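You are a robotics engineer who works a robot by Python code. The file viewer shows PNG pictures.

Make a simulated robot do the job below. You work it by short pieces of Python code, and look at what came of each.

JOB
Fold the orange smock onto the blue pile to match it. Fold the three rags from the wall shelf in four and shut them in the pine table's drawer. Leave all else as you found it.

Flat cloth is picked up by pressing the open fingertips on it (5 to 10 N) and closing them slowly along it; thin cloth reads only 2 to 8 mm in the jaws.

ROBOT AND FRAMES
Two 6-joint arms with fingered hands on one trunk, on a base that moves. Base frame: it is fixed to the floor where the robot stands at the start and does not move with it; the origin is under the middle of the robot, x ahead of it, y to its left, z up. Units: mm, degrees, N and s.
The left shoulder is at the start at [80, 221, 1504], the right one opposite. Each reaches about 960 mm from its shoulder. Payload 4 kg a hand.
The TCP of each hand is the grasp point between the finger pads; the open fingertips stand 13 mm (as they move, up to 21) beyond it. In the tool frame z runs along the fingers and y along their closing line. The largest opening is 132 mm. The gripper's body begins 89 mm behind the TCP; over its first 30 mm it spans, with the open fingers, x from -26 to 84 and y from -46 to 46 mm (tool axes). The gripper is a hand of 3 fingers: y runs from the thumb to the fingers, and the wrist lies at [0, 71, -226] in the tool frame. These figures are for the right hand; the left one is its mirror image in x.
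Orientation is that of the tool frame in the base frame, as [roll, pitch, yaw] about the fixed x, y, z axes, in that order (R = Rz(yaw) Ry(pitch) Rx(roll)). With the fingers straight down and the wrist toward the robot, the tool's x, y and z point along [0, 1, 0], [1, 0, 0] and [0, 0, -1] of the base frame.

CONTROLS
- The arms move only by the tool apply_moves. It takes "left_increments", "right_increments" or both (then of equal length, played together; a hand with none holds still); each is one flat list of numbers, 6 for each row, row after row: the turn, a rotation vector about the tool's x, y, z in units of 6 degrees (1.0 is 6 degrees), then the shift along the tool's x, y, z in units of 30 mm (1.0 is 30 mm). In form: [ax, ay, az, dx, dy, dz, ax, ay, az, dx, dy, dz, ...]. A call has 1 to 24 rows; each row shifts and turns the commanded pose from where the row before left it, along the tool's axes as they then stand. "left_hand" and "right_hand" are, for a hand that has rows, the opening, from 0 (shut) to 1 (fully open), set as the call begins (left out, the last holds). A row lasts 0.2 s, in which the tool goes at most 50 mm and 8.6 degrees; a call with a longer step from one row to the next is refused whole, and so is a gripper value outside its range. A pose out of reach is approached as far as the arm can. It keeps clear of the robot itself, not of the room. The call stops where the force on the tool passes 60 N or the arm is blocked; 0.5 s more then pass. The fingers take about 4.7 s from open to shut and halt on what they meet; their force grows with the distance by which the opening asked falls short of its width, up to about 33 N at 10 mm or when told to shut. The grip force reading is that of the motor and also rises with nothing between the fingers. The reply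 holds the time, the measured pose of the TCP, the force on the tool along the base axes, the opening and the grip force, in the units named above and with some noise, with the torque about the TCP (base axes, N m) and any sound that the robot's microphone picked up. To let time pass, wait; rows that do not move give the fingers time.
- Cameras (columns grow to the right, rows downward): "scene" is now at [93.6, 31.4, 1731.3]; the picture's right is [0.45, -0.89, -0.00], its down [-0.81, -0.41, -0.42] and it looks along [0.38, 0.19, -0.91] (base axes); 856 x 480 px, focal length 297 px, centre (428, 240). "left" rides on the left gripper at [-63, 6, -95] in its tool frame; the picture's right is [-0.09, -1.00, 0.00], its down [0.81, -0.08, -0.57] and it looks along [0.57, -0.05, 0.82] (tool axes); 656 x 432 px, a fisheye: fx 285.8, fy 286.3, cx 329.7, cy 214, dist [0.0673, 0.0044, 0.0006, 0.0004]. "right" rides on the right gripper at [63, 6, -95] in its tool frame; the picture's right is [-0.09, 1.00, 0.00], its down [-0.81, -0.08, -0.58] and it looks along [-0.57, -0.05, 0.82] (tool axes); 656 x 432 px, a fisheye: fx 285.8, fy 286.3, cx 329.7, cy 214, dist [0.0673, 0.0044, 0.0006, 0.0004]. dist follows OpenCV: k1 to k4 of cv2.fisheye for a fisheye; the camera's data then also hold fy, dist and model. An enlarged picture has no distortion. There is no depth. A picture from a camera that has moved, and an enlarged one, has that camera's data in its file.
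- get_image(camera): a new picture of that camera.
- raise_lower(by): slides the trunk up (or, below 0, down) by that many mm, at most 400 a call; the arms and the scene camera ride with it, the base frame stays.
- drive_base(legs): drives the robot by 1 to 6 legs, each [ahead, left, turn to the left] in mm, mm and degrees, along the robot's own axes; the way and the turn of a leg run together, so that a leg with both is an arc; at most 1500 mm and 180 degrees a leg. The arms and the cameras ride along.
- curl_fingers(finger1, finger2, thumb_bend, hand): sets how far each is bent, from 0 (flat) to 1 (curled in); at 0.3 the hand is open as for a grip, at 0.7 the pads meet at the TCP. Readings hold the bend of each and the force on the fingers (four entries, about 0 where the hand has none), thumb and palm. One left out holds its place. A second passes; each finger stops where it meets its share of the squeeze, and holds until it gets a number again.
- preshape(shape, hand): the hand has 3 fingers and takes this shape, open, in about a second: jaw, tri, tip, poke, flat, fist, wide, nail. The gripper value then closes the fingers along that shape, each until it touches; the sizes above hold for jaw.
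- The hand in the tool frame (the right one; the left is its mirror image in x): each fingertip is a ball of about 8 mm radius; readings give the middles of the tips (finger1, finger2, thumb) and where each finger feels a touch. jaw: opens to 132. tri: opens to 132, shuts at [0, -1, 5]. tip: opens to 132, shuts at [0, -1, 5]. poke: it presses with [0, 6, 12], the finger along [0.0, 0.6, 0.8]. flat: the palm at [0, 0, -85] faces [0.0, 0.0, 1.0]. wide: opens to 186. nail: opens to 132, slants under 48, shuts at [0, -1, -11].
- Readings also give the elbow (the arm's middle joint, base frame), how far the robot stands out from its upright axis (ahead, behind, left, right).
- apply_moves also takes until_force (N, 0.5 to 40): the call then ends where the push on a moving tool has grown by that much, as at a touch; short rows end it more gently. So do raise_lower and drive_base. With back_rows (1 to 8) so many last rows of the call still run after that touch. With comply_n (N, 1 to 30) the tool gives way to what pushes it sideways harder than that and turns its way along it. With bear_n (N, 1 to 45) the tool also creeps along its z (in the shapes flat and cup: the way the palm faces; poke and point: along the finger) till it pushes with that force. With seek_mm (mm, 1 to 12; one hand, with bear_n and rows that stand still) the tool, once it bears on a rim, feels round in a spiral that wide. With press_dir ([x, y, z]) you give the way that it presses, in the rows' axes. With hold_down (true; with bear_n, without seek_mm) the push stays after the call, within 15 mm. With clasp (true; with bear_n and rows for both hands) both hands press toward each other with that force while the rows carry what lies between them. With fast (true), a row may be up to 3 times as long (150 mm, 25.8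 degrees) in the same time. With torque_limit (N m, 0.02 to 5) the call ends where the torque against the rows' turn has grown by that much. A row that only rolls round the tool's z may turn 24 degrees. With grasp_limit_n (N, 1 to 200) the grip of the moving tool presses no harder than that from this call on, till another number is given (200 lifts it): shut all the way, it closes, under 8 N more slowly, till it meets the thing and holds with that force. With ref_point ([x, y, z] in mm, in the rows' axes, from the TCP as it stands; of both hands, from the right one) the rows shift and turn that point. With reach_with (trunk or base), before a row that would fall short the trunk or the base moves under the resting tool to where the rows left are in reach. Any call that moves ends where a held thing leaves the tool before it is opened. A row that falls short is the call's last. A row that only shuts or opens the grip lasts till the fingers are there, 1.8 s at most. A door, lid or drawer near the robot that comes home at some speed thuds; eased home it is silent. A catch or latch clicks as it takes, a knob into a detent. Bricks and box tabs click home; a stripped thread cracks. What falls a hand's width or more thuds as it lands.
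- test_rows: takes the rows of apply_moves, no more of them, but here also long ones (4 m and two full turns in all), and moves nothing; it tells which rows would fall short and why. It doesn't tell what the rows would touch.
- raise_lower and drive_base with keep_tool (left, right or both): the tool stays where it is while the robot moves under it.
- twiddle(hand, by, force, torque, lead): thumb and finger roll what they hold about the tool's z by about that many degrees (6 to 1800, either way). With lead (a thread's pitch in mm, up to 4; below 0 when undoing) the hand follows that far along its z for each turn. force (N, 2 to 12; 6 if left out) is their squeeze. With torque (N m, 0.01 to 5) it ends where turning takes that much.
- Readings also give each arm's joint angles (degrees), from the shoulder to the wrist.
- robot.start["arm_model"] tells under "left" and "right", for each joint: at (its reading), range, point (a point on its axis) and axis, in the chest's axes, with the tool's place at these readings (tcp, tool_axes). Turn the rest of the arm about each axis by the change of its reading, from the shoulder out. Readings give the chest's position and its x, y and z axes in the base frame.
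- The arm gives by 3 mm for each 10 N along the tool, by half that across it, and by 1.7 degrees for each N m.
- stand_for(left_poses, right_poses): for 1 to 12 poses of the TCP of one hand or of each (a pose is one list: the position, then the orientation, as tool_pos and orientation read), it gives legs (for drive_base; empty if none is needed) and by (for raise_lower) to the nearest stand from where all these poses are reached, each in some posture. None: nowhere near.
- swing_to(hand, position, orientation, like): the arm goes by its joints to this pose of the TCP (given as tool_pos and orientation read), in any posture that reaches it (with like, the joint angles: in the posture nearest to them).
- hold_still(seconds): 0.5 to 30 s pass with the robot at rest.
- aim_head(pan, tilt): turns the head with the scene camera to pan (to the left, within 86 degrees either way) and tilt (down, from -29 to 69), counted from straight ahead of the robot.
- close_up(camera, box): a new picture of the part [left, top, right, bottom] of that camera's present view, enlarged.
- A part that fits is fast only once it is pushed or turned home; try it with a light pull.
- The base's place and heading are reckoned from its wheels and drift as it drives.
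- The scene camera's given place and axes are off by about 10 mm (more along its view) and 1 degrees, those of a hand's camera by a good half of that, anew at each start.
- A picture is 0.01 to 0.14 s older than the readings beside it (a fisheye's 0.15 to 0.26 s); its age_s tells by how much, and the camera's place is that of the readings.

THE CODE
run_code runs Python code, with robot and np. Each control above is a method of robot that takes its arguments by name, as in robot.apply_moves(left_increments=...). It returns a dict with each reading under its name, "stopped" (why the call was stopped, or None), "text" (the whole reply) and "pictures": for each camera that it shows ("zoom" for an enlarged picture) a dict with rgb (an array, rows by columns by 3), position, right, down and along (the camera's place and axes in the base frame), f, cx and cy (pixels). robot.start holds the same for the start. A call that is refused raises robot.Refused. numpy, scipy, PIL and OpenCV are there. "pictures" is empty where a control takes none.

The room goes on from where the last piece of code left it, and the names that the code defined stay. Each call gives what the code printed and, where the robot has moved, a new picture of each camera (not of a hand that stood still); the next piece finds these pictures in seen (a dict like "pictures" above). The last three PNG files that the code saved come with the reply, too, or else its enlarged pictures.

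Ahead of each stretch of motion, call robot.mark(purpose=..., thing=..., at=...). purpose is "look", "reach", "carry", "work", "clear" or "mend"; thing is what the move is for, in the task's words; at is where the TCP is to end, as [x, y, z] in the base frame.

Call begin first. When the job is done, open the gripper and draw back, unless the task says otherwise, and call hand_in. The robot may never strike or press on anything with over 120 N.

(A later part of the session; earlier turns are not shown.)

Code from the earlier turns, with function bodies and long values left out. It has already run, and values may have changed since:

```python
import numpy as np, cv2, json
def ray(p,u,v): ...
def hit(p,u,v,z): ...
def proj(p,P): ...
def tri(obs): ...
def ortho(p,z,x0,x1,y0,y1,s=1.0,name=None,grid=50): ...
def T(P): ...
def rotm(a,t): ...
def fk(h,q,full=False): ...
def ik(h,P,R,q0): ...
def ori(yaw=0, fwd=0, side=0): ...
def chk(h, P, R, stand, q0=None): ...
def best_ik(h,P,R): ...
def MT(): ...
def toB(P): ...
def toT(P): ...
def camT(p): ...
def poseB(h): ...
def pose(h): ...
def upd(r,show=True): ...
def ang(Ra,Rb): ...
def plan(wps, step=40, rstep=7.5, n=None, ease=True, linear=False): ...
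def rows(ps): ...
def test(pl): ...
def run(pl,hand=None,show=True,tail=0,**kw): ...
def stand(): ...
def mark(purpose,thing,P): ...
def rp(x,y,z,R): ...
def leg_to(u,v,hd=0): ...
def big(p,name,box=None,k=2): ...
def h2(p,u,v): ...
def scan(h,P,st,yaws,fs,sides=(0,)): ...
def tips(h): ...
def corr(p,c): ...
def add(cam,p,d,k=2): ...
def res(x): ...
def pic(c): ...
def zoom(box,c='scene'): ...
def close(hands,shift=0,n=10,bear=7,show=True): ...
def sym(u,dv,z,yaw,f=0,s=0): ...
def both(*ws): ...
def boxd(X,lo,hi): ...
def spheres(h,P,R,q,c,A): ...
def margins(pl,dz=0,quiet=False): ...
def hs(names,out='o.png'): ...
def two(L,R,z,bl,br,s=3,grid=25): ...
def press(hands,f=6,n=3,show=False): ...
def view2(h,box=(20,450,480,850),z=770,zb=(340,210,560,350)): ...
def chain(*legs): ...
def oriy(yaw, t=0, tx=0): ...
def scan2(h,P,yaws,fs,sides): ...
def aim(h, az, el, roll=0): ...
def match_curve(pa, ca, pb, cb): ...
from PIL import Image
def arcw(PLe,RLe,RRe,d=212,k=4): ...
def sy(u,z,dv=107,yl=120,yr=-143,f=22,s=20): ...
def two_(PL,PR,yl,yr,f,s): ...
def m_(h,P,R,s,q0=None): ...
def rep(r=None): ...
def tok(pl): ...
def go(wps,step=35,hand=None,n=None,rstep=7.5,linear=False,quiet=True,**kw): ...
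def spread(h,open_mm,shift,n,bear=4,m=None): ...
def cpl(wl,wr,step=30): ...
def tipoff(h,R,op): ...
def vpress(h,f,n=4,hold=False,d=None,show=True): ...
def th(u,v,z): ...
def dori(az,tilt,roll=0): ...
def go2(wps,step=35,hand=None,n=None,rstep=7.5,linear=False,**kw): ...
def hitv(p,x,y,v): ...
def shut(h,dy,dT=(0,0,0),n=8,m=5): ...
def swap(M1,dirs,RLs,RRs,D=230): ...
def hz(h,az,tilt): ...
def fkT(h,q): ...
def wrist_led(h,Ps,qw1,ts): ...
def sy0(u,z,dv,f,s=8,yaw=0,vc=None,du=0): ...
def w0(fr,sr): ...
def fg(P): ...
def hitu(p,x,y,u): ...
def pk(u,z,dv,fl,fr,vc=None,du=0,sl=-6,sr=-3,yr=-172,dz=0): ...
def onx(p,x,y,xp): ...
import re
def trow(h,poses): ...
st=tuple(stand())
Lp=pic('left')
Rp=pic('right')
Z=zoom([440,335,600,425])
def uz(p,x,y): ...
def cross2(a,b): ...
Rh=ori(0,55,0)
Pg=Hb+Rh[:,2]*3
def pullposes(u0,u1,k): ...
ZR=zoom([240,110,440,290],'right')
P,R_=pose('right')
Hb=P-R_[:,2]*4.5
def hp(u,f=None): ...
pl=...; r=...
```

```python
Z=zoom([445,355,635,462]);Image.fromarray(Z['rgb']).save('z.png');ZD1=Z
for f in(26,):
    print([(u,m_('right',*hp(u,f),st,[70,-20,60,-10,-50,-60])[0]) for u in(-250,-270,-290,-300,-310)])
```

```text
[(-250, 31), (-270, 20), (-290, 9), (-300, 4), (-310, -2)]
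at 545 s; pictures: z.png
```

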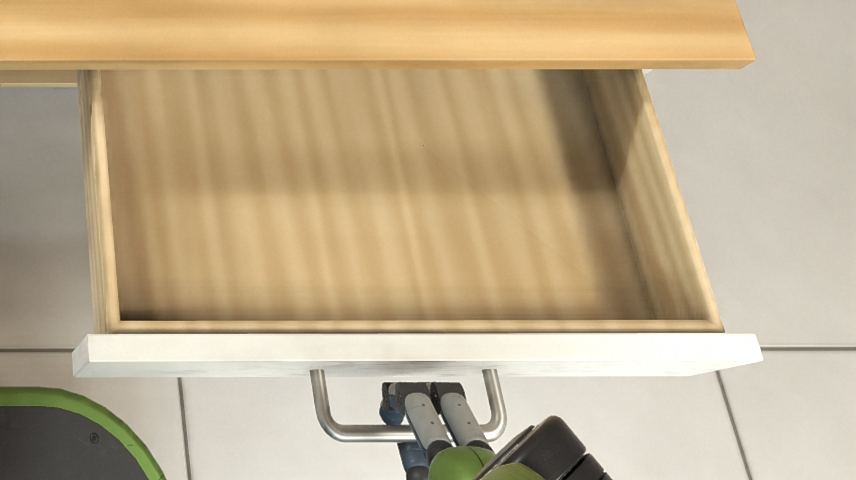

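```python
Z=ZD1
uf=-206+34.5
print('front top L',hitu(Z,88,361,uf),'R',hitu(Z,762,361,uf),'bottom L',hitu(Z,75,377,uf))
zt=hitu(Z,400,361,uf)[2];print(zt,'front rear top',hit(Z,400,334,zt))
for z in(705,715,725):
    print(z,'inner FL',hit(Z,120,321,z).round(),'inner FR',hit(Z,710,321,z).round(),'outer FL',hit(Z,107,333,z).round(),'outer FR',hit(Z,724,332,z).round(),'back R',hit(Z,636,72,z).round(),'back L',hit(Z,101,72,z).round())
for z in(635,645,655):print(z,'floor R',hit(Z,657,318,z).round(),hit(Z,583,72,z).round(),'outer L bottom',hit(Z,93,332,z).round())
```

```text
front top L [-171.5  508.4  702.4] R [-171.5   67.4  730.8] bottom L [-171.5  506.8  582.9]
715.7 front rear top [-156.19063812  297.98226743  715.7       ]
705 inner FL [-149.  485.  705.] inner FR [-146.   81.  705.] outer FL [-156.  495.  705.] outer FR [-153.   73.  705.] back R [ 15.  79. 705.] back L [ 13. 486. 705.]
715 inner FL [-150.  486.  715.] inner FR [-147.   86.  715.] outer FL [-157.  496.  715.] outer FR [-154.   79.  715.] back R [ 12.  84. 715.] back L [ 10. 487. 715.]
725 inner FL [-151.  488.  725.] inner FR [-149.   91.  725.] outer FL [-158.  497.  725.] outer FR [-155.   84.  725.] back R [ 10.  89. 725.] back L [  8. 488. 725.]
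635 floor R [-137.   84.  635.] [ 33.  87. 635.] outer L bottom [-148.  497.  635.]
645 floor R [-138.   89.  645.] [ 30.  92. 645.] outer L bottom [-149.  498.  645.]
655 floor R [-139.   93.  655.] [ 27.  96. 655.] outer L bottom [-150.  499.  655.]
at 545 s; pictures: none, as the robot has not moved
```

```python
pl={'right':[pose('right')]+[hp(u,f) for u,f in zip(np.linspace(-206,-281,11)[1:],np.linspace(30.5,27,11)[1:])]}
assert tok(pl)
mark('work','drawer',hp(-281,27)[0])
r=run(pl,until_force=14)
```

```text
t 549.0 stopped: None | base [74.2, 502.6, 9.9] chest z 1549.8 {}
  left [ 248.7  924.6 1001.5] z [ 0.07  0.   -1.  ] y [-0.  1.  0.] F [0.6 0.5 0.1] w 39.7 gf 0.1 ff [0.0, 0.0, 0.0, 0.0, 0.0, 0.0] q [16, 30, 0, 63, 40, -100, 77]
  right [-279.   287.6  673.1] z [ 0.46  0.   -0.89] y [ 0.89 -0.    0.46] F [ 3.8 -6.2 -5.4] w 8.0 gf 15.7 ff [5.2, 5.5, 0.1, 0.1, 12.0, 0.0] q [97, -20, 0, 62, -19, -43, -82]
at 549 s; pictures: scene, right
```

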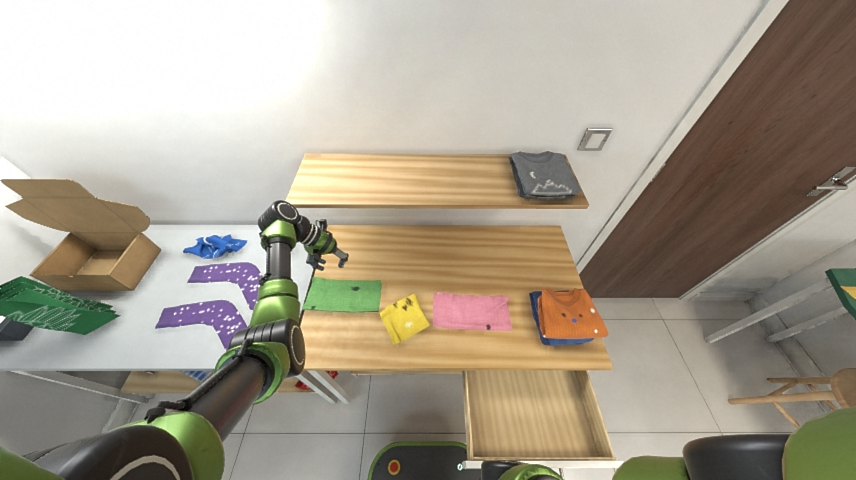

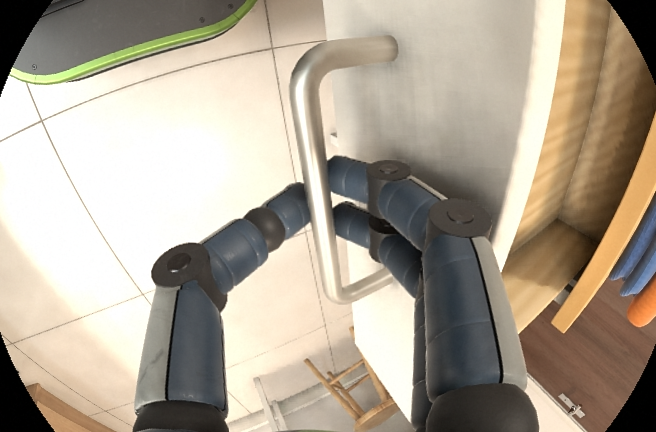

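```python
Z=zoom([420,270,530,345]);ortho(Z,765,100,320,290,640,2.6,'/tmp/a.bmp',25);ortho(Rp,765,100,320,290,640,2.6,'/tmp/b.bmp',25);ortho(Lp,765,100,320,290,640,2.6,'/tmp/c.bmp',25)
ims=[np.array(Image.open('/tmp/%s.bmp'%k)) for k in'abc'];Image.fromarray(np.vstack(ims[:2])).save('o.png');Image.fromarray(ims[2]).save('o2.png')
P,R_=pose('right')
for f1,y1 in((27,0),(20,-10),(15,-20)):
    ps=[(P+[-6,0,35],R_),(P+[-6,0,70],ori(y1/2,(27+f1)/2,0)),(P+[10,5,95],ori(y1,f1,0)),((-200,310,800),ori(-30,15,0)),((-90,350,850),ori(-55,12,0)),((50,410,900),ori(-80,6,0)),((170,455,930),ori(-94,0,0))]
    print(trow('right',ps),[m_('right',p,r_,st,[60,-30,100,0,-60,-30])[0] for p,r_ in ps])
```

```text
4, 5, 6, 7 row 4: the arm would meet the robot's body [8, 9, 17, 20, 11, 19, 27]
4, 5, 6, 7 row 4: the arm would meet the robot's body [8, 16, 31, 20, 11, 19, 27]
4, 5, 6, 7 row 4: the arm would meet the robot's body [8, 21, 33, 20, 11, 19, 27]
at 549 s; pictures: scene, o.png, o2.png
```

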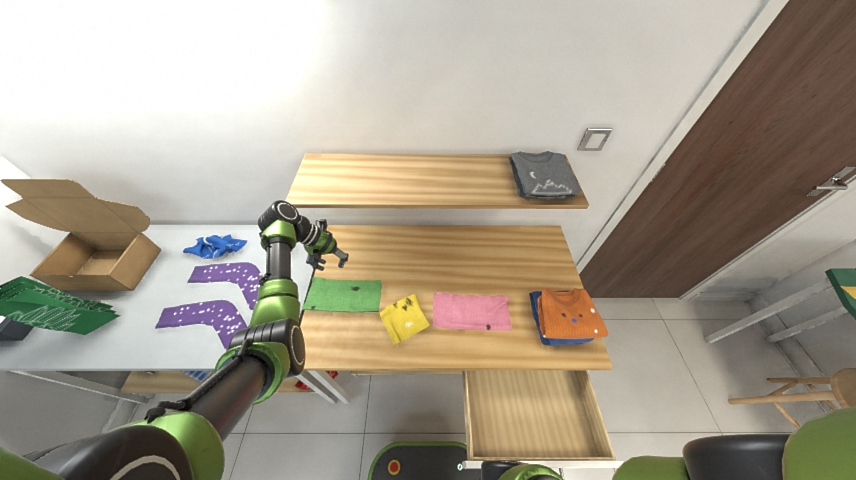

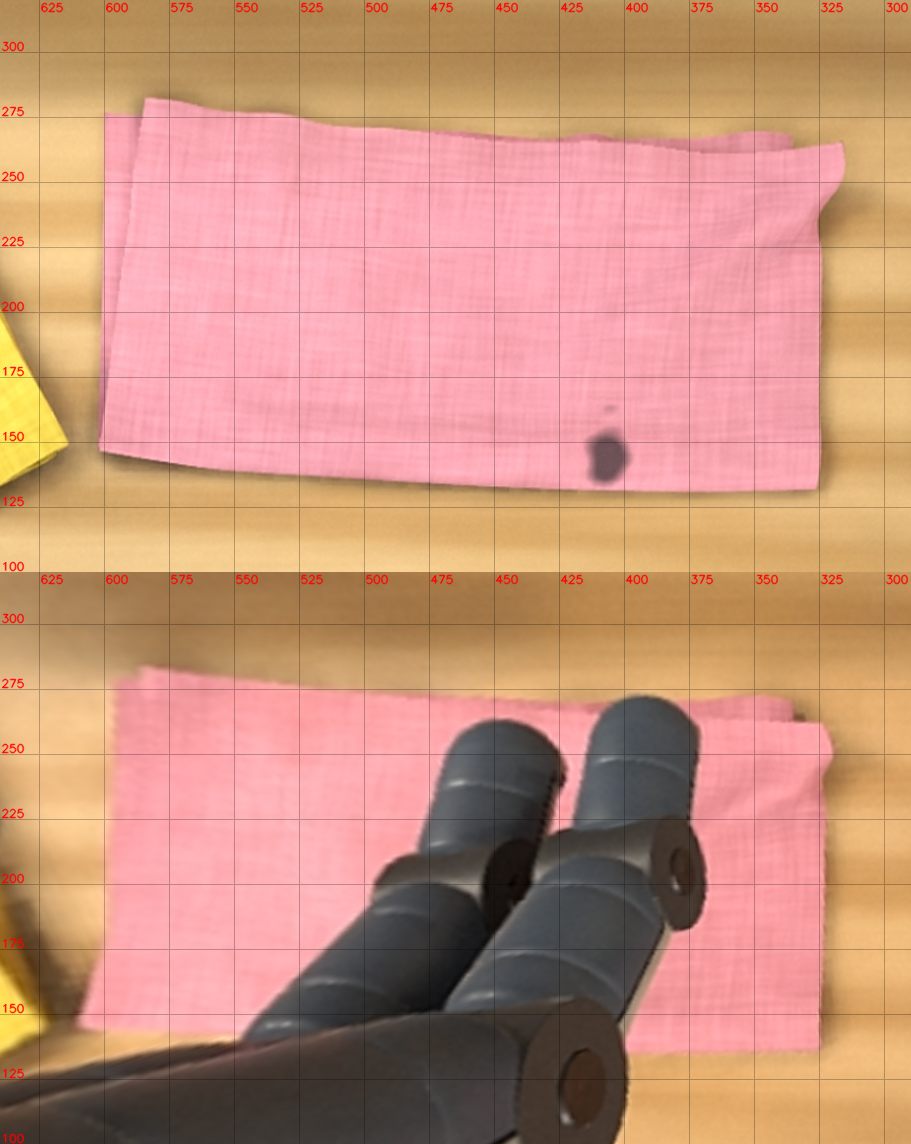

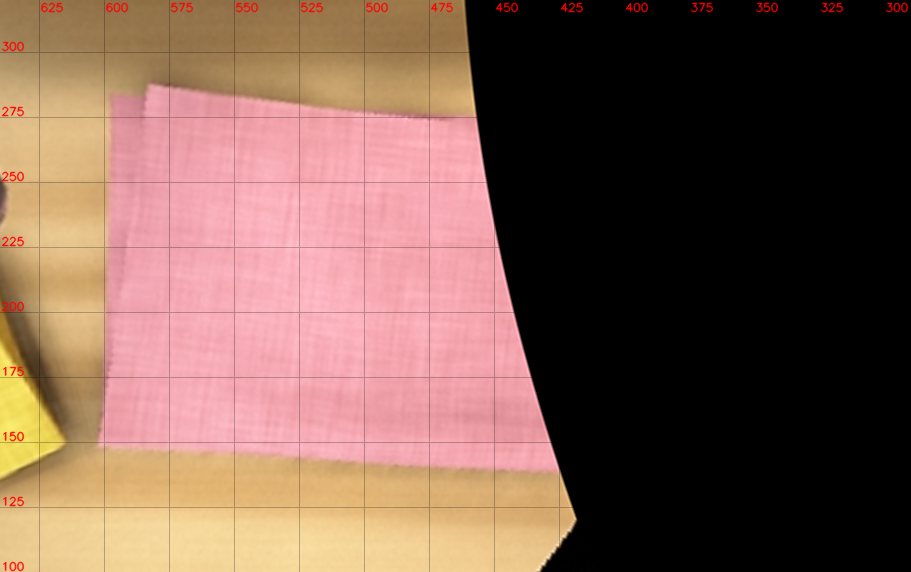

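```python
for v4,z4,y4,f4 in((290,768,-30,15),(260,768,-30,15),(290,768,-50,15),(250,768,-50,10),(290,768,-30,0),(290,768,-45,0)):
    ps=[(P+[-6,0,35],R_),(P+[-6,0,68],ori(-6,23,0)),(P+[12,0,90],ori(-15,18,0)),((-220,(v4+288)/2,766),ori((y4-15)/2,(18+f4)/2,0)),((-170,v4,z4),ori(y4,f4,0)),((-110,v4+10,z4+10),ori(y4-15,f4,0)),((-50,v4+40,805),ori(-70,8,0)),((50,390,850),ori(-83,4,0)),((150,445,900),ori(-93,0,0))]
    print(v4,z4,y4,f4,trow('right',ps),[m_('right',p,r_,st,[60,-30,100,0,-60,-30])[0] for p,r_ in ps])
for zc in(1400,1430,1460):
    print(zc,[m_('right',(205,461,z),ori(-93.3,0,0),(st[0],st[1],zc),[0,20,60,20,-80,80]) for z in(776,800,920)], m_('left',(263,935,776),ori(90,0,0),(st[0],st[1],zc),[0,25,90,0,-80,80]))
```

```text
290 768 -30 15 ok [8, 17, 34, 29, 23, 20, 19, 24, 29]
260 768 -30 15 ok [8, 17, 34, 29, 22, 18, 16, 24, 29]
290 768 -50 15 ok [8, 17, 34, 26, 20, 21, 19, 24, 29]
250 768 -50 10 ok [8, 17, 34, 24, 16, 16, 15, 24, 29]
290 768 -30 0 ok [8, 17, 34, 22, 11, 9, 19, 24, 29]
290 768 -45 0 ok [8, 17, 34, 21, 11, 12, 19, 24, 29]
1400 [(30, array([  0.,  21.,  64.,  40., -85.,  90.])), (27, array([  0.,  21.,  69.,  40., -88.,  92.])), (12, array([   0.,   22.,   88.,   41., -103.,  105.]))] (19, array([ 17.,  46.,  21.,  38., -83.,  63.]))
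1430 [(35, array([  0.,  23.,  57.,  41., -80.,  86.])), (31, array([  0.,  22.,  63.,  40., -84.,  89.])), (16, array([  0.,  21.,  84.,  41., -99., 102.]))] (-99, array([ 17.,  43.,  24.,  38., -82.,  63.]))
1460 [(40, array([  0.,  25.,  48.,  42., -75.,  81.])), (36, array([  0.,  23.,  55.,  41., -79.,  85.])), (19, array([  0.,  21.,  80.,  40., -96.,  99.]))] (-99, array([ 17.,  51.,   3.,  39., -72.,  55.]))
at 549 s; pictures: scene
```

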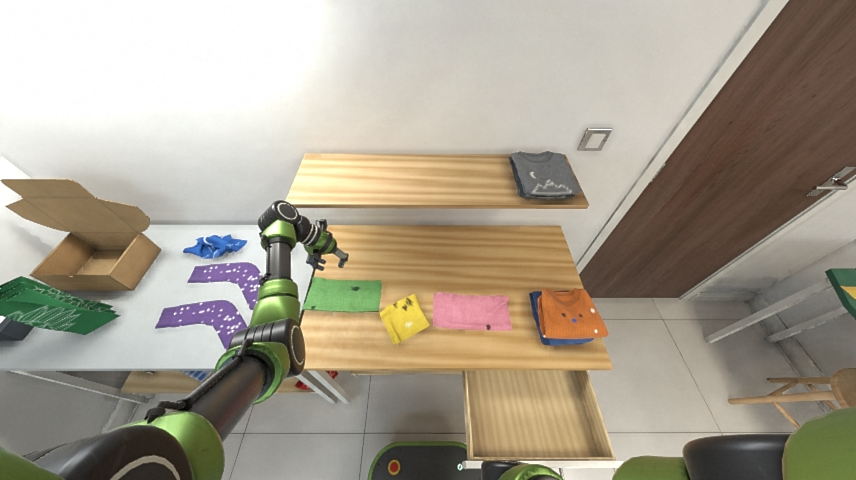

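```python
print(m_('right',(205,461,772),ori(-93.3,0,0),(st[0],st[1],1480),[0,20,60,20,-80,80]))
mark('clear','drawer',P+[-6,0,90])
A=np.zeros((3,6));A[:2,4]=-3.5/2/30
r=upd(robot.apply_moves(right_increments=A.ravel().tolist(),right_hand=20/132))
P,R_=pose('right')
PK=np.array([205,461,0.]);RK=ori(-93.3,0,0)
ps=[(P+[-3,0,35],R_),(P+[-3,0,68],ori(-6,23,0)),(P+[15,0,90],ori(-15,18,0)),((-220,289,767),ori(-30,16,0)),((-170,290,770),ori(-46,15,0)),((-110,300,780),ori(-61,13,0)),((-50,330,808),ori(-72,9,0)),((50,390,848),ori(-84,4,0)),((150,443,868),ori(-92,1,0)),(PK+[0,0,868],RK)]
pl=plan({'right':ps},step=32);margins(pl);print(tok(pl),len(pl['right']))
k=next(i for i,(p,_) in enumerate(pl['right']) if p[2]>764 and p[0]>-235);print(k)
assert tok(pl)
r=run({'right':pl['right'][:k+1]})
if not r['stopped']:
    mark('reach','pink rag',PK+[0,0,778])
    r=run({'right':[pose('right')]+pl['right'][k+1:]},hand=40/132)
    r=upd(robot.raise_lower(by=-70));st=tuple(stand())
```

```text
(36, array([  0.,  28.,  38.,  43., -70.,  77.]))
t 550.2 stopped: None | base [74.1, 502.7, 9.9] chest z 1549.9 {}
  left [ 248.5  925.4 1001.3] z [ 0.07 -0.   -1.  ] y [0. 1. 0.] F [0.6 0.5 0.5] w 39.7 gf 0.0 ff [0.0, 0.0, 0.0, 0.0, 0.0, 0.0] q [16, 30, 0, 63, 40, -100, 77]
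  right [-283.7  290.8  673.7] z [ 0.45  0.01 -0.89] y [ 0.89 -0.    0.45] F [ 0.4 -1.1 -1.6] w 19.9 gf 0.0 ff [0.0, 0.0, 0.0, 0.0, 0.0, 0.0] q [99, -20, 0, 63, -19, -42, -84]
right margins [8, 7, 15, 26, 35, 29, 24, 21, 20, 19, 18, 18, 18, 19, 20, 22, 23, 25, 27, 29, 32, 35, 37, 39] end q [1, 25, 49, 41, -76, 81] shelf 113 table 79 dq 14
arm-arm 293
True 25
7
t 552.3 stopped: None | base [74.2, 502.6, 9.9] chest z 1549.8 {}
  left [ 248.6  925.4 1001.3] z [ 0.07 -0.   -1.  ] y [0. 1. 0.] F [0.3 0.7 0.3] w 39.7 gf 0.1 ff [0.0, 0.1, 0.0, 0.0, 0.0, 0.0] q [16, 30, 0, 63, 40, -100, 77]
  right [-211.9  288.8  767.3] z [ 0.27 -0.01 -0.96] y [ 0.81 -0.54  0.23] F [-0.1 -0.7 -1.4] w 20.5 gf 0.0 ff [0.0, 0.1, 0.0, 0.0, 0.0, 0.0] q [58, -24, 0, 86, -4, -90, -26]
t 556.3 stopped: None | base [74.1, 502.6, 9.9] chest z 1549.8 {}
  left [ 248.5  925.5 1001.3] z [ 0.07  0.   -1.  ] y [-0.  1. -0.] F [0.3 0.4 0.8] w 39.7 gf 0.0 ff [0.1, 0.0, 0.0, 0.0, 0.0, 0.0] q [16, 30, 0, 63, 40, -100, 77]
  right [205.5 460.9 868.2] z [ 0.  0. -1.] y [-0.06 -1.   -0.  ] F [-0.7 -0.9 -0.8] w 39.5 gf 0.1 ff [0.0, 0.0, 0.1, 0.0, 0.0, 0.0] q [1, 24, 0, 50, 42, -76, 82]
t 557.7 stopped: None | base [74.2, 502.6, 9.9] chest z 1479.8 {}
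  left [248.3 925.7 931.6] z [ 0.07 -0.   -1.  ] y [ 0.  1. -0.] F [0.3 0.8 0.5] w 39.7 gf 0.0 ff [0.1, 0.0, 0.0, 0.0, 0.1, 0.0] q [16, 30, 0, 63, 40, -100, 77]
  right [205.2 461.  798.1] z [ 0.  0. -1.] y [-0.06 -1.   -0.  ] F [-0.5 -0.9 -0.3] w 39.5 gf 0.1 ff [0.0, 0.1, 0.0, 0.0, 0.1, 0.1] q [1, 24, 0, 50, 42, -76, 82]
at 558 s; pictures: scene, right, left
```

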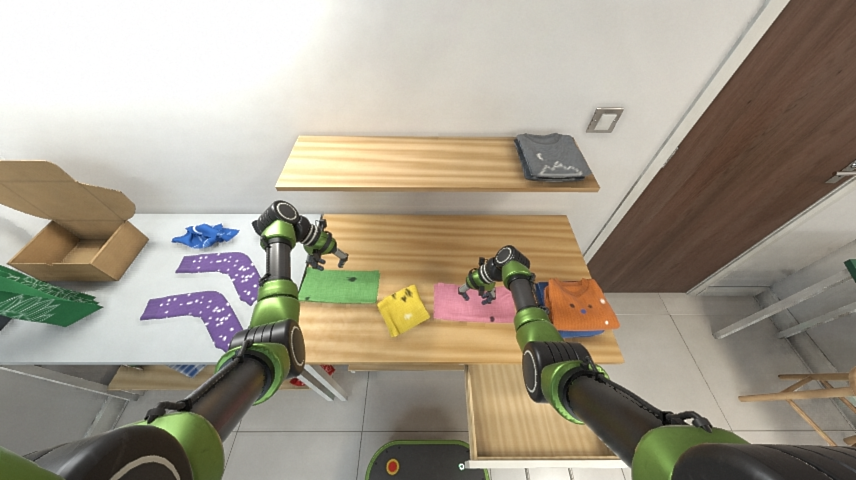

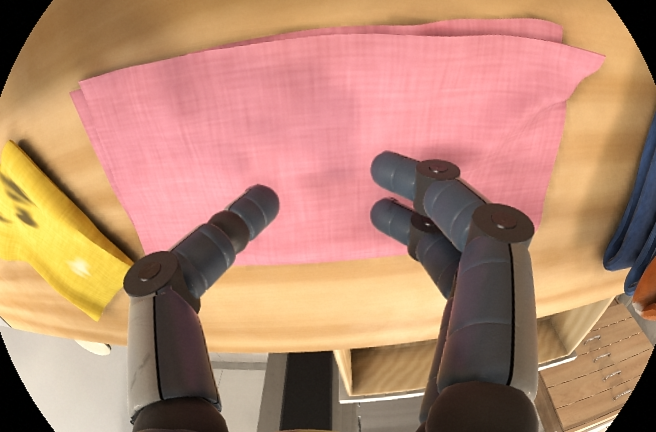

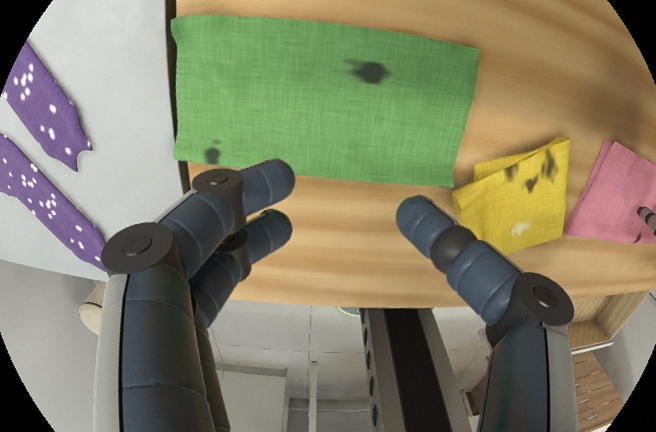

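```python
R=pic('right')
for nm,(x,y) in [('far L top',(80,82)),('far L bot',(71,93)),('near L',(143,252)),('far R top',(604,56)),('far R bot',(560,22)),('R mid',(556,150)),('R near',(543,222)),('far mid',(330,33)),('near mid',(330,262)),('near L2',(240,266))]:
    print(nm,hit(R,x,y,765).round())
print(pose('right')[0],tips('right'))
```

```text
far L top [282. 583. 765.]
far L bot [279. 593. 765.]
near L [163. 603. 765.]
far R top [258. 304. 765.]
far R bot [272. 338. 765.]
R mid [202. 327. 765.]
R near [149. 321. 765.]
far mid [270. 450. 765.]
near mid [139. 469. 765.]
near L2 [143. 531. 765.]
[205.2261455  460.99945453 798.1       ] [[214.9459458  432.4217465  792.65113903]
 [191.75988253 433.31908462 791.75044227]
 [206.93970656 489.85538203 794.35044578]]
at 558 s; pictures: none, as the robot has not moved
```

```python
mark('reach','pink rag',(205,461.5,778))
r=go({'right':[((204.5,461.5,781),RK)]},step=10)
r=press(['right'],7,show=True)
r=close(['right'],0,n=12,bear=8);print(r['right_fingertips'])
ZR=zoom([230,90,470,300],'right');Image.fromarray(ZR['rgb']).save('zr.png')
Z=zoom([425,250,545,335]);Image.fromarray(Z['rgb']).save('z.png')
```

```text
t 558.6 stopped: None | base [74.2, 502.6, 9.9] chest z 1479.9 {}
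  left [248.4 925.6 931.2] z [ 0.07 -0.   -1.  ] y [ 0.  1. -0.] F [0.1 0.4 0.5] w 39.7 gf 0.0 ff [0.0, 0.0, 0.0, 0.0, 0.0, 0.0] q [16, 30, 0, 63, 40, -100, 77]
  right [205.  461.6 781.3] z [ 0.  0. -1.] y [-0.06 -1.   -0.  ] F [-0.4 -1.2 -0.3] w 39.5 gf 0.0 ff [0.1, 0.1, 0.0, 0.0, 0.0, 0.0] q [1, 26, 0, 44, 42, -73, 79]
t 559.7 stopped: None | base [74.1, 502.6, 9.9] chest z 1480.0 {}
  left [247.7 925.7 931.5] z [ 0.07 -0.   -1.  ] y [ 0.  1. -0.] F [0.3 0.6 0.4] w 39.7 gf 0.0 ff [0.1, 0.0, 0.1, 0.1, 0.1, 0.1] q [16, 30, 0, 63, 40, -100, 77]
  right [204.9 461.7 775.2] z [-0. -0. -1.] y [-0.06 -1.    0.  ] F [-1.5 -1.3  4.2] w 40.1 gf 0.1 ff [0.0, 0.1, 0.1, 0.1, 0.0, 0.1] q [1, 27, 0, 42, 42, -72, 78]
t 565.0 stopped: None | base [74.2, 502.6, 9.9] chest z 1479.9 {}
  left [247.9 925.7 931.5] z [ 0.07 -0.   -1.  ] y [ 0.  1. -0.] F [0.3 0.1 0.9] w 39.7 gf 0.0 ff [0.0, 0.0, 0.1, 0.1, 0.1, 0.1] q [16, 30, 0, 63, 40, -100, 77]
  right [206.  461.7 773.2] z [ 0.  0. -1.] y [-0.06 -1.   -0.  ] F [-2.2 -1.4  7.5] w 5.9 gf 33.1 ff [0.0, 0.1, 0.1, 0.0, 0.0, 0.0] q [1, 28, 0, 40, 43, -71, 77]
[[12.6, 3.7, 2.9], [-12.6, 3.2, 3.7], [-0.9, -10.9, 1.2]]
at 565 s; pictures: scene, right, zr.png, z.png
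```

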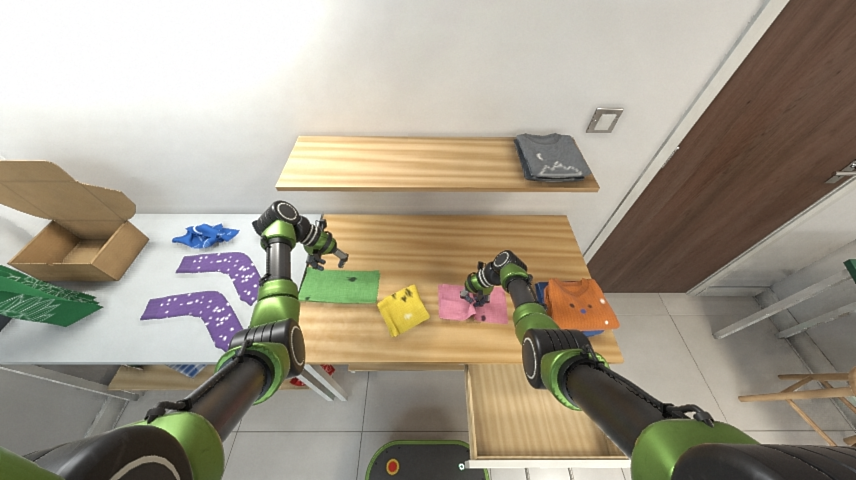

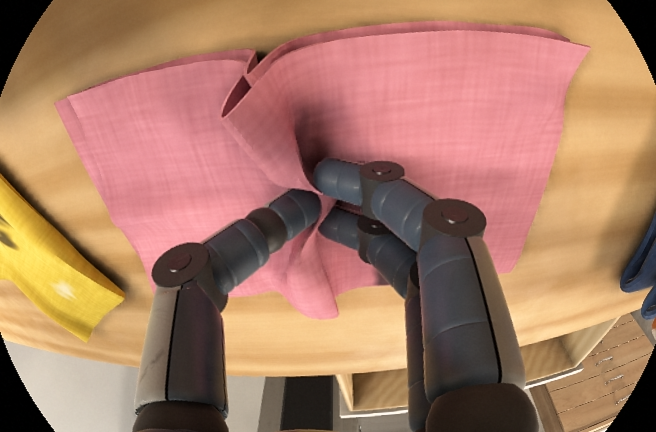

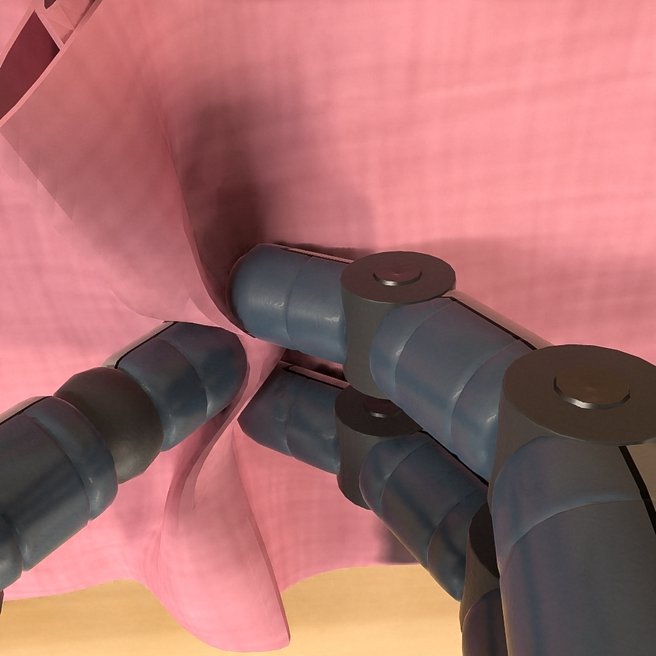

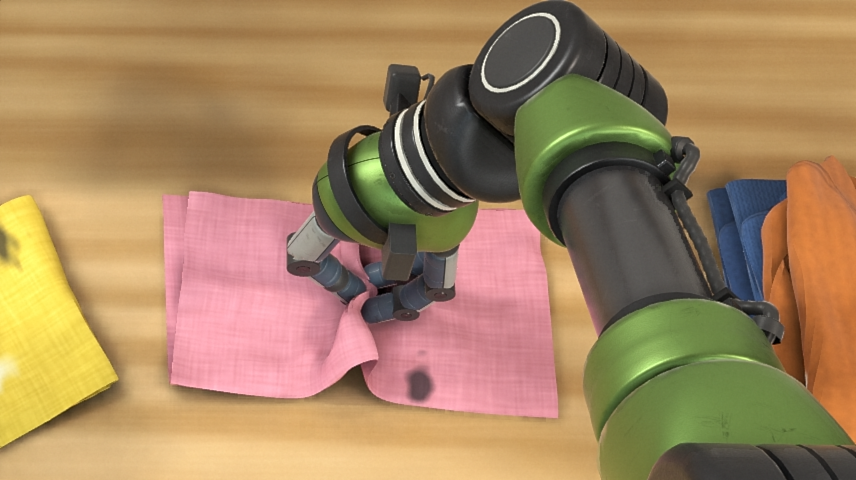

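```python
mark('work','pink rag',(195,455,930))
P,_=pose('right')
r=go({'right':[(P+[0,0,62],RK)]},step=12)
Z=zoom([425,250,545,335]);Image.fromarray(Z['rgb']).save('z.png')
ZL=zoom([540,100,656,280],'left');Image.fromarray(ZL['rgb']).save('zl.png')
```

```text
t 567.9 stopped: None | base [74.1, 502.6, 9.9] chest z 1479.9 {}
  left [248.3 925.6 931.2] z [ 0.07  0.   -1.  ] y [-0.  1.  0.] F [0.4 0.4 0.2] w 39.7 gf 0.1 ff [0.1, 0.0, 0.0, 0.0, 0.0, 0.1] q [16, 30, 0, 63, 40, -100, 77]
  right [204.  460.9 832. ] z [-0.   -0.01 -1.  ] y [-0.06 -1.    0.01] F [-0.6 -0.8 -1.2] w 5.3 gf 33.4 ff [0.1, 0.1, 0.0, 0.1, 0.0, 0.0] q [1, 22, 0, 61, 40, -82, 87]
at 568 s; pictures: scene, right, z.png, zl.png
```

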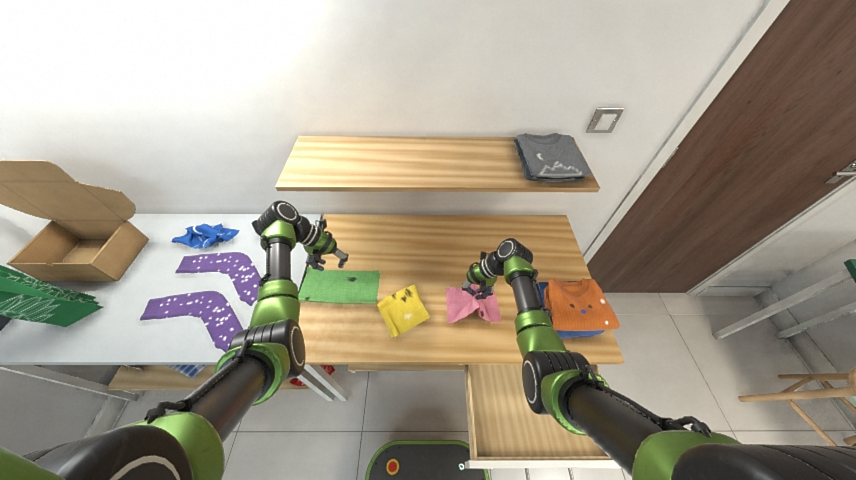

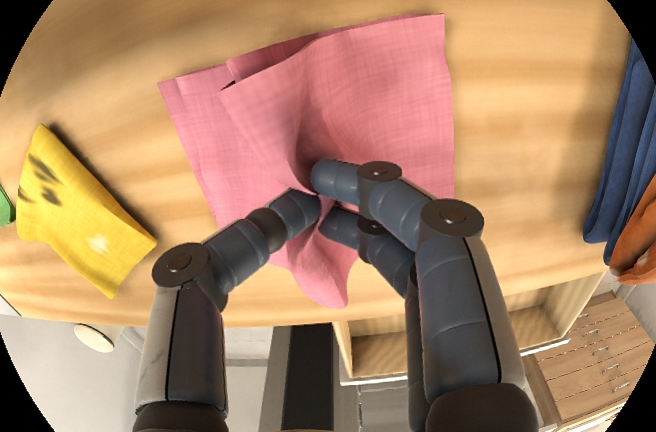

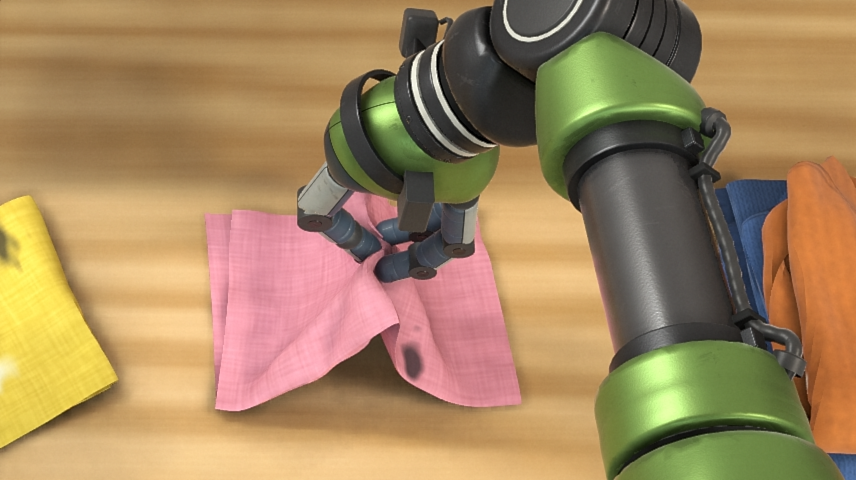

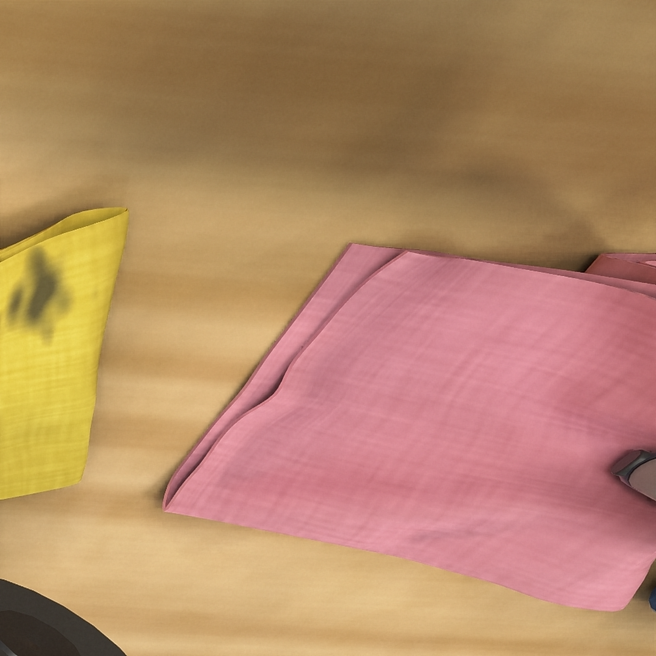

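```python
P,_=pose('right')
r=go({'right':[((200,458,925),RK)]},step=14)
Z=zoom([425,240,545,325]);Image.fromarray(Z['rgb']).save('z.png')
ZL=zoom([540,100,656,280],'left');Image.fromarray(ZL['rgb']).save('zl.png')
```

```text
t 570.5 stopped: None | base [74.1, 502.6, 9.9] chest z 1479.9 {}
  left [248.3 925.7 931.1] z [ 0.07  0.   -1.  ] y [-0.  1.  0.] F [0.4 0.6 0.4] w 39.7 gf 0.1 ff [0.1, 0.0, 0.0, 0.0, 0.0, 0.1] q [16, 30, 0, 63, 40, -100, 77]
  right [200.6 458.3 925.3] z [ 0.  0. -1.] y [-0.06 -1.   -0.  ] F [-0.5 -0.8 -0.3] w 5.3 gf 33.3 ff [0.0, 0.0, 0.0, 0.0, 0.1, 0.0] q [2, 19, 0, 80, 40, -95, 97]
at 571 s; pictures: scene, right, z.png, zl.png
```

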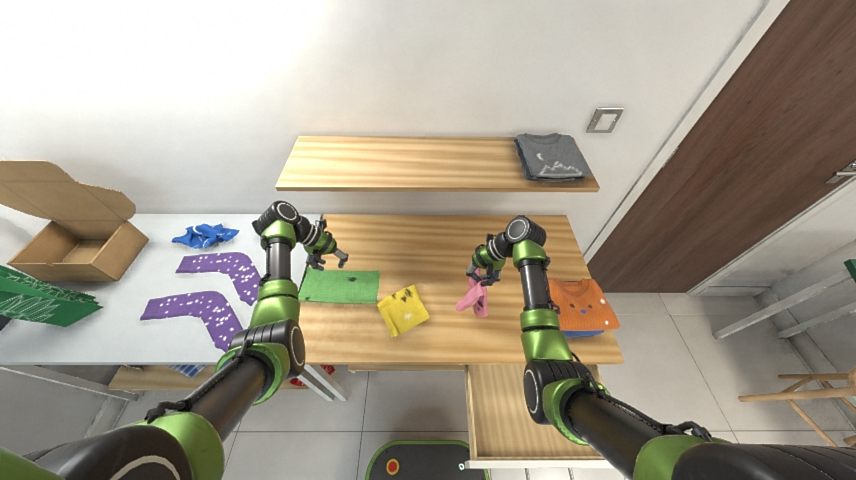

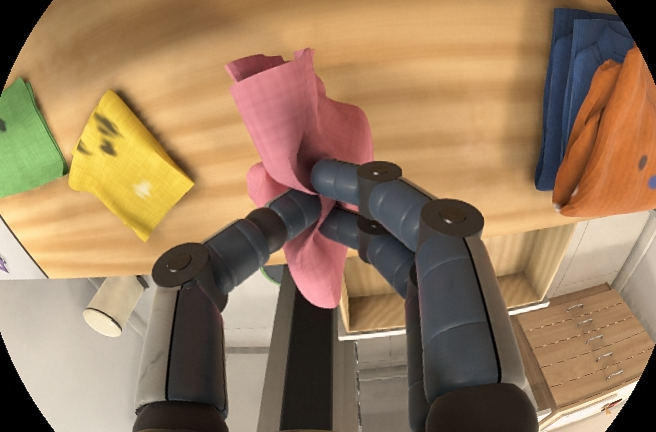

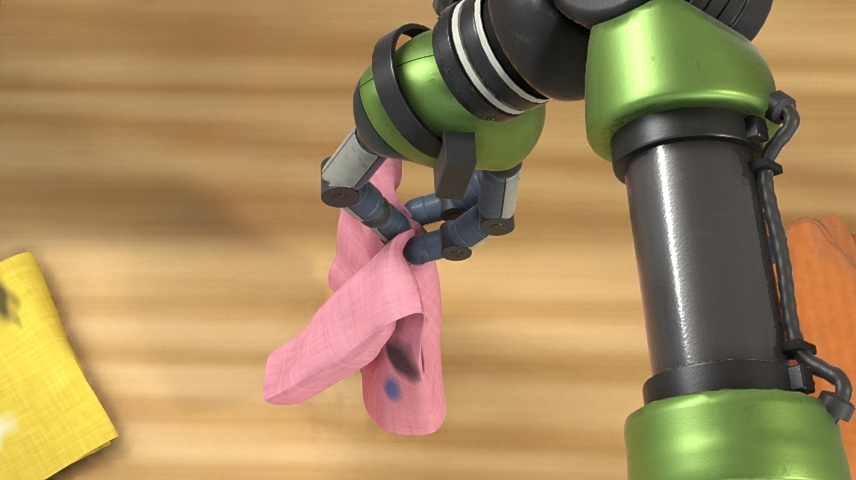

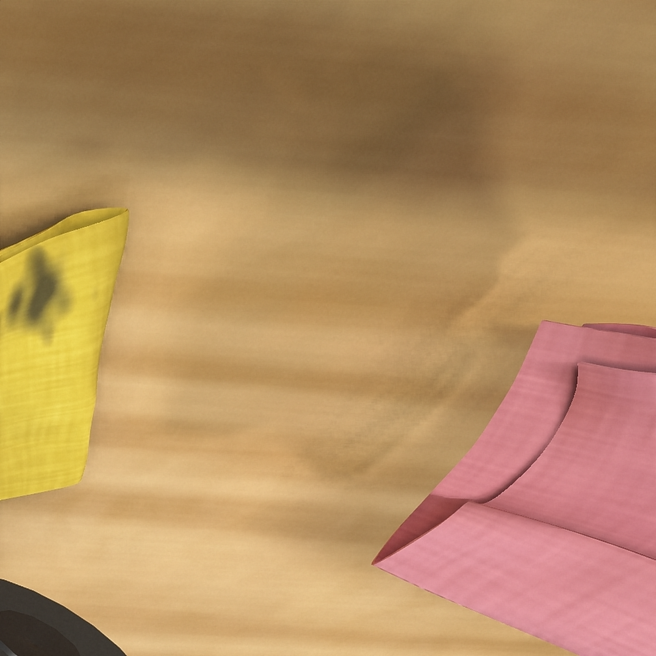

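```python
ZL=zoom([556,150,656,290],'left');Image.fromarray(ZL['rgb']).save('zl.png')
ZR=zoom([190,20,430,320],'right');Image.fromarray(ZR['rgb']).save('zr.png')
Z=zoom([445,268,510,325]);Image.fromarray(Z['rgb']).save('z.png')
```

```text
at 571 s; pictures: zl.png, zr.png, z.png
```

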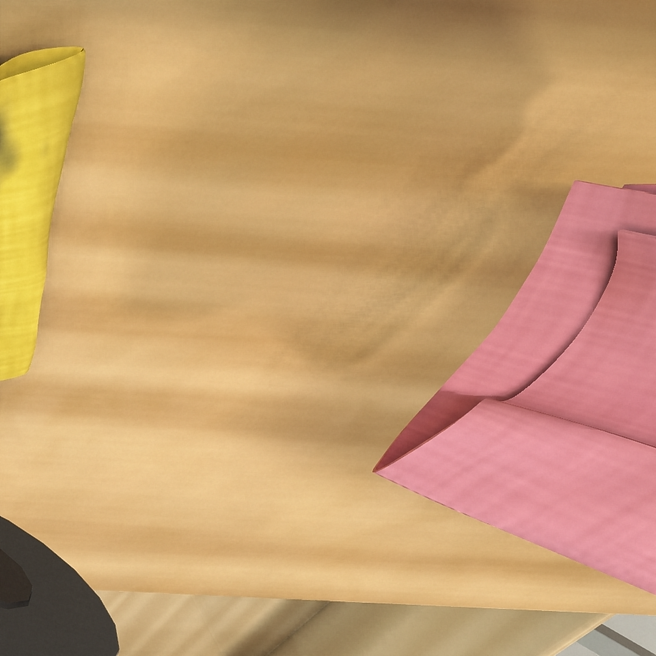

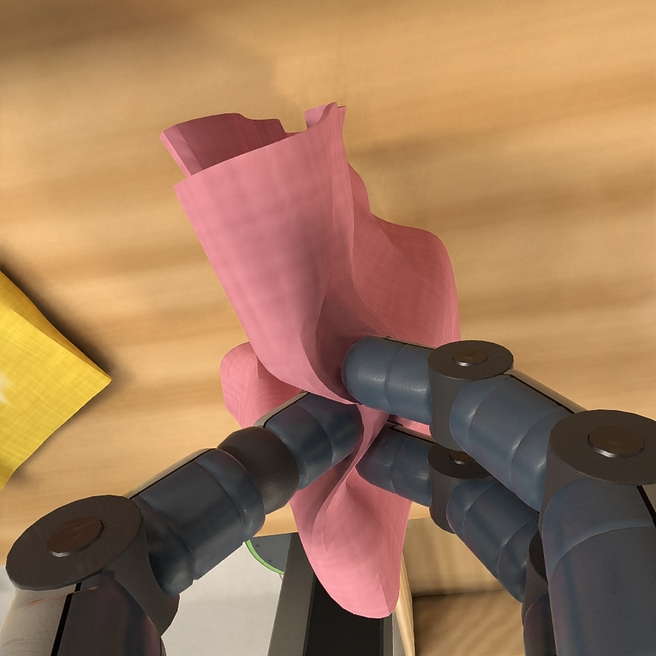

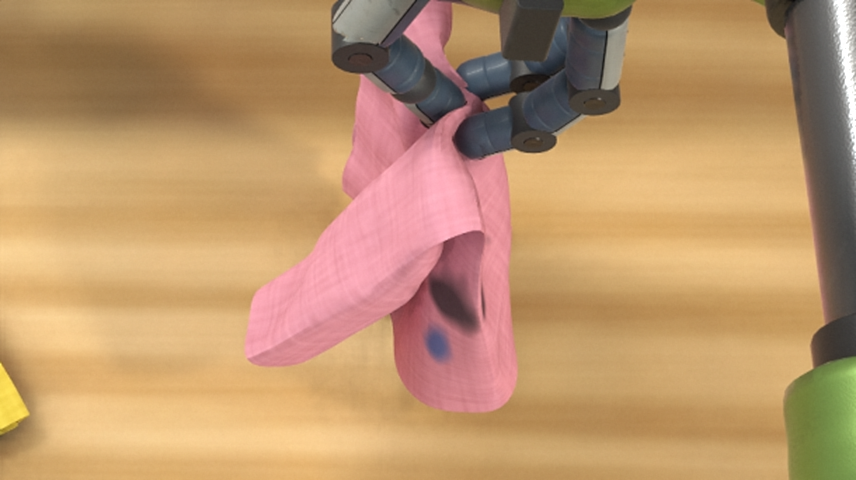

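```python
print(tri([(ZL,374,470),(Z,247,358)]),tri([(ZL,574,181),(Z,346,195)]))
Rv=ori(-90,0,0)
car=[((120,440,925),ori(-92,0,0)),((20,410,922),ori(-91,0,0)),((-70,388,905),Rv),((-103,378,855),Rv),((-105,376,815),Rv)]
lay=[((-105,370,785),Rv),((-105,350,760),ori(-90,0,3)),((-105,320,728),ori(-90,0,7)),((-105,285,696),ori(-90,0,11)),((-105,240,672),ori(-90,0,15))]
pl=plan({'right':car+lay},step=30);margins(pl);print(tok(pl))
print(trow('right',car+lay))
```

```text
(array([147.35144747, 531.47651102, 819.14036106]), [1.938910914190607, 1.9389109141905723]) (array([242.59913486, 481.08773137, 773.64325634]), [0.8320392649478002, 0.8320392649479598])
right margins [19, 17, 15, 13, 12, 10, 9, 8, 7, 6, 6, 8, 11, 15, 18, 16, 15, 13, 13, 14, 15, 16] end q [55, 11, 40, 29, -98, 27] shelf 116 table 9 dq 10
arm-arm 333
right hand would fall short: row 12, 13 (row 12: the arm would meet the robot's body; short by 5.0 mm and 0.0 degrees; another posture of the arm reaches the last pose; with reach_with the robot looks for a place from which the rows are in reach)
right fingertips at the last pose, as now bent (base frame): [[431.0, 177.0, 669.0], [408.0, 173.0, 669.0], [418.0, 187.0, 673.0]]
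False
4, 5 row 4: the arm would meet the robot's body
at 571 s; pictures: scene
```

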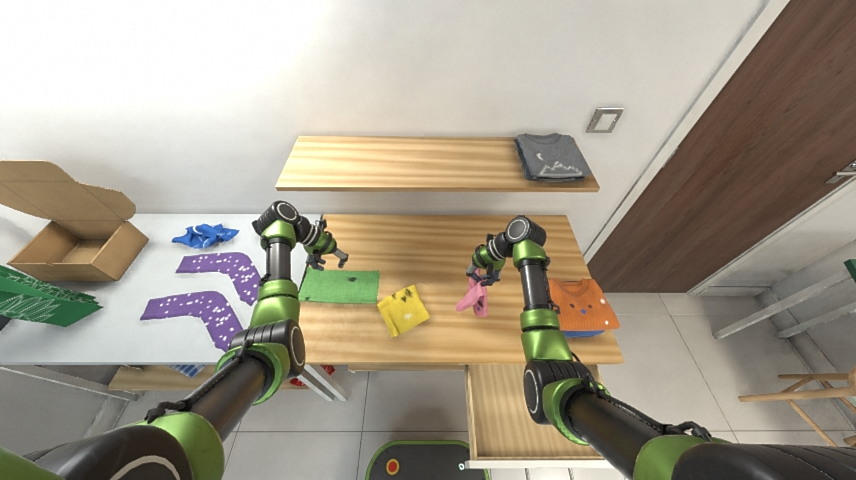

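```python
for sd,v_ in((-6,385),(-10,385),(-6,400),(-10,395)):
    car=[((120,445,927),ori(-92,0,sd/4)),((20,425,925),ori(-91,0,sd/2)),((-68,v_+12,912),ori(-90,0,sd)),((-103,v_+2,860),ori(-90,0,sd)),((-105,v_-3,820),ori(-90,0,sd*0.8))]
    lay=[((-105,372,790),ori(-90,0,sd*0.5)),((-105,350,762),ori(-90,0,0)),((-105,320,728),ori(-90,0,5)),((-105,285,696),ori(-90,0,10)),((-105,240,672),ori(-90,0,15))]
    pl=plan({'right':car+lay},step=30);print(sd,v_,margins(pl,quiet=True),tok(pl))
```

```text
right hand would fall short: row 13, 14, 15, 16, 17, 18, 19, 20, 21, 22 (row 13: the arm would meet the robot's body; short by 26.0 mm and 0.0 degrees; another posture of the arm reaches the last pose; with reach_with the robot looks for a place from which the rows are in reach)
right fingertips at the last pose, as now bent (base frame): [[431.0, 178.0, 669.0], [408.0, 174.0, 669.0], [417.0, 188.
-6 385 True False
right hand would fall short: row 15, 16, 17, 18, 19, 20, 21, 22 (row 15: the arm would meet the robot's body; short by 29.0 mm and 3.0 degrees; another posture of the arm reaches the last pose; with reach_with the robot looks for a place from which the rows are in reach)
right fingertips at the last pose, as now bent (base frame): [[431.0, 178.0, 669.0], [408.0, 174.0, 669.0], [417.0, 188.0, 673.0
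-10 385 True False
right hand would fall short: row 14, 15, 16, 17, 18, 19, 20, 21, 22 (row 14: the arm would meet the robot's body; short by 6.0 mm and 0.0 degrees; another posture of the arm reaches the last pose; with reach_with the robot looks for a place from which the rows are in reach)
right fingertips at the last pose, as now bent (base frame): [[431.0, 177.0, 669.0], [408.0, 173.0, 669.0], [417.0, 187.0, 67
-6 400 True False
right hand would fall short: row 15, 16, 17, 18, 19, 20, 21, 22 (row 15: the arm would meet the robot's body; short by 22.0 mm and 2.0 degrees; another posture of the arm reaches the last pose; with reach_with the robot looks for a place from which the rows are in reach)
right fingertips at the last pose, as now bent (base frame): [[431.0, 177.0, 669.0], [408.0, 173.0, 669.0], [417.0, 188.0, 673.0
-10 395 True False
at 571 s; pictures: scene
```

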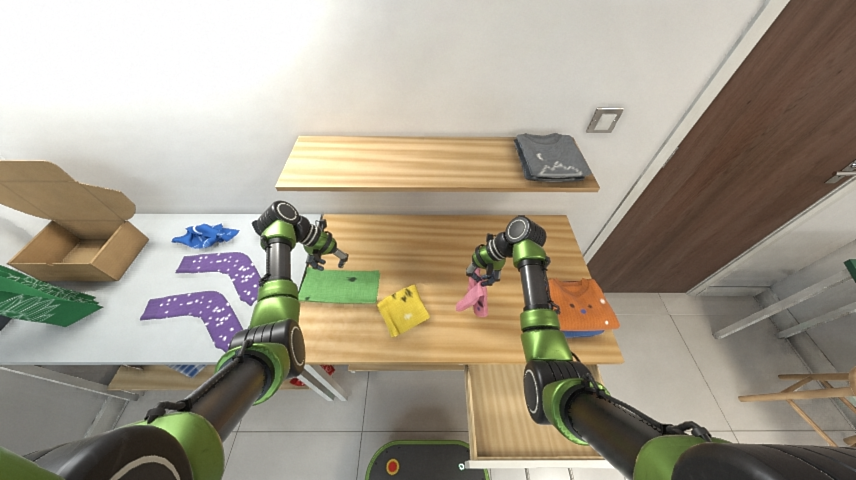

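```python
def tq(pl):
    R={h:rows(p) for h,p in pl.items()};N=len(next(iter(R.values())))
    if N>24:
        idx=np.unique(np.round(np.linspace(0,N,25)).astype(int));R={h:rows([p[i] for i in idx]) for h,p in pl.items()}
    t=robot.test_rows(**{h+'_increments':R[h].ravel().tolist() for h in R})['text']
    m=re.search(r'fall short: row ([\d, ]+)\((.*?);(.*?)[;)]',t)
    return (m.group(1).strip()+' '+m.group(2)[:60]+m.group(3)) if m else 'ok'
for sd,v_,u_ in((6,378,-103),(12,378,-103),(0,378,-90),(6,378,-92),(12,378,-92),(18,378,-100)):
    car=[((120,440,927),ori(-92,0,sd/4)),((20,410,925),ori(-91,0,sd/2)),((-62,v_+10,915),ori(-90,0,sd*.8)),((u_+8,v_+2,862),ori(-90,0,sd)),((u_,v_-2,820),ori(-90,0,sd))]
    lay=[((-103,370,790),ori(-90,0,sd)),((-105,350,762),ori(-90,0,max(sd,4))),((-105,320,728),ori(-90,0,max(sd,8))),((-105,285,696),ori(-90,0,max(sd,12))),((-105,240,672),ori(-90,0,15))]
    pl=plan({'right':car+lay},step=30);print(sd,v_,u_,margins(pl,quiet=True),tq(pl))
```

```text
6 378 -103 True ok
right margins [19, 17, 15, 13, 11, 9, 7, 5, 3, 0, 0, 1, 2, 5, 7, 8, 9, 10, 12, 13, 15, 16] end q [55, 11, 40, 29, -98, 27] shelf 116 table 9 dq 10
12 378 -103 False ok
0 378 -90 True ok
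6 378 -92 True ok
right margins [19, 17, 15, 13, 11, 9, 7, 5, 3, 0, 0, 1, 3, 6, 7, 8, 9, 10, 12, 13, 15, 16] end q [55, 11, 40, 29, -98, 27] shelf 116 table 9 dq 10
12 378 -92 False ok
right margins [19, 17, 15, 13, 11, 9, 6, 4, 1, -1, -2, -2, -1, 1, 3, 4, 5, 6, 8, 11, 14, 16] end q [55, 11, 40, 29, -98, 27] shelf 116 table 9 dq 9
18 378 -100 False 10, 11 row 10: joint 5 at its end (1 is at the shoulder) short by 10.0 mm and 1.0 degrees
at 571 s; pictures: scene
```

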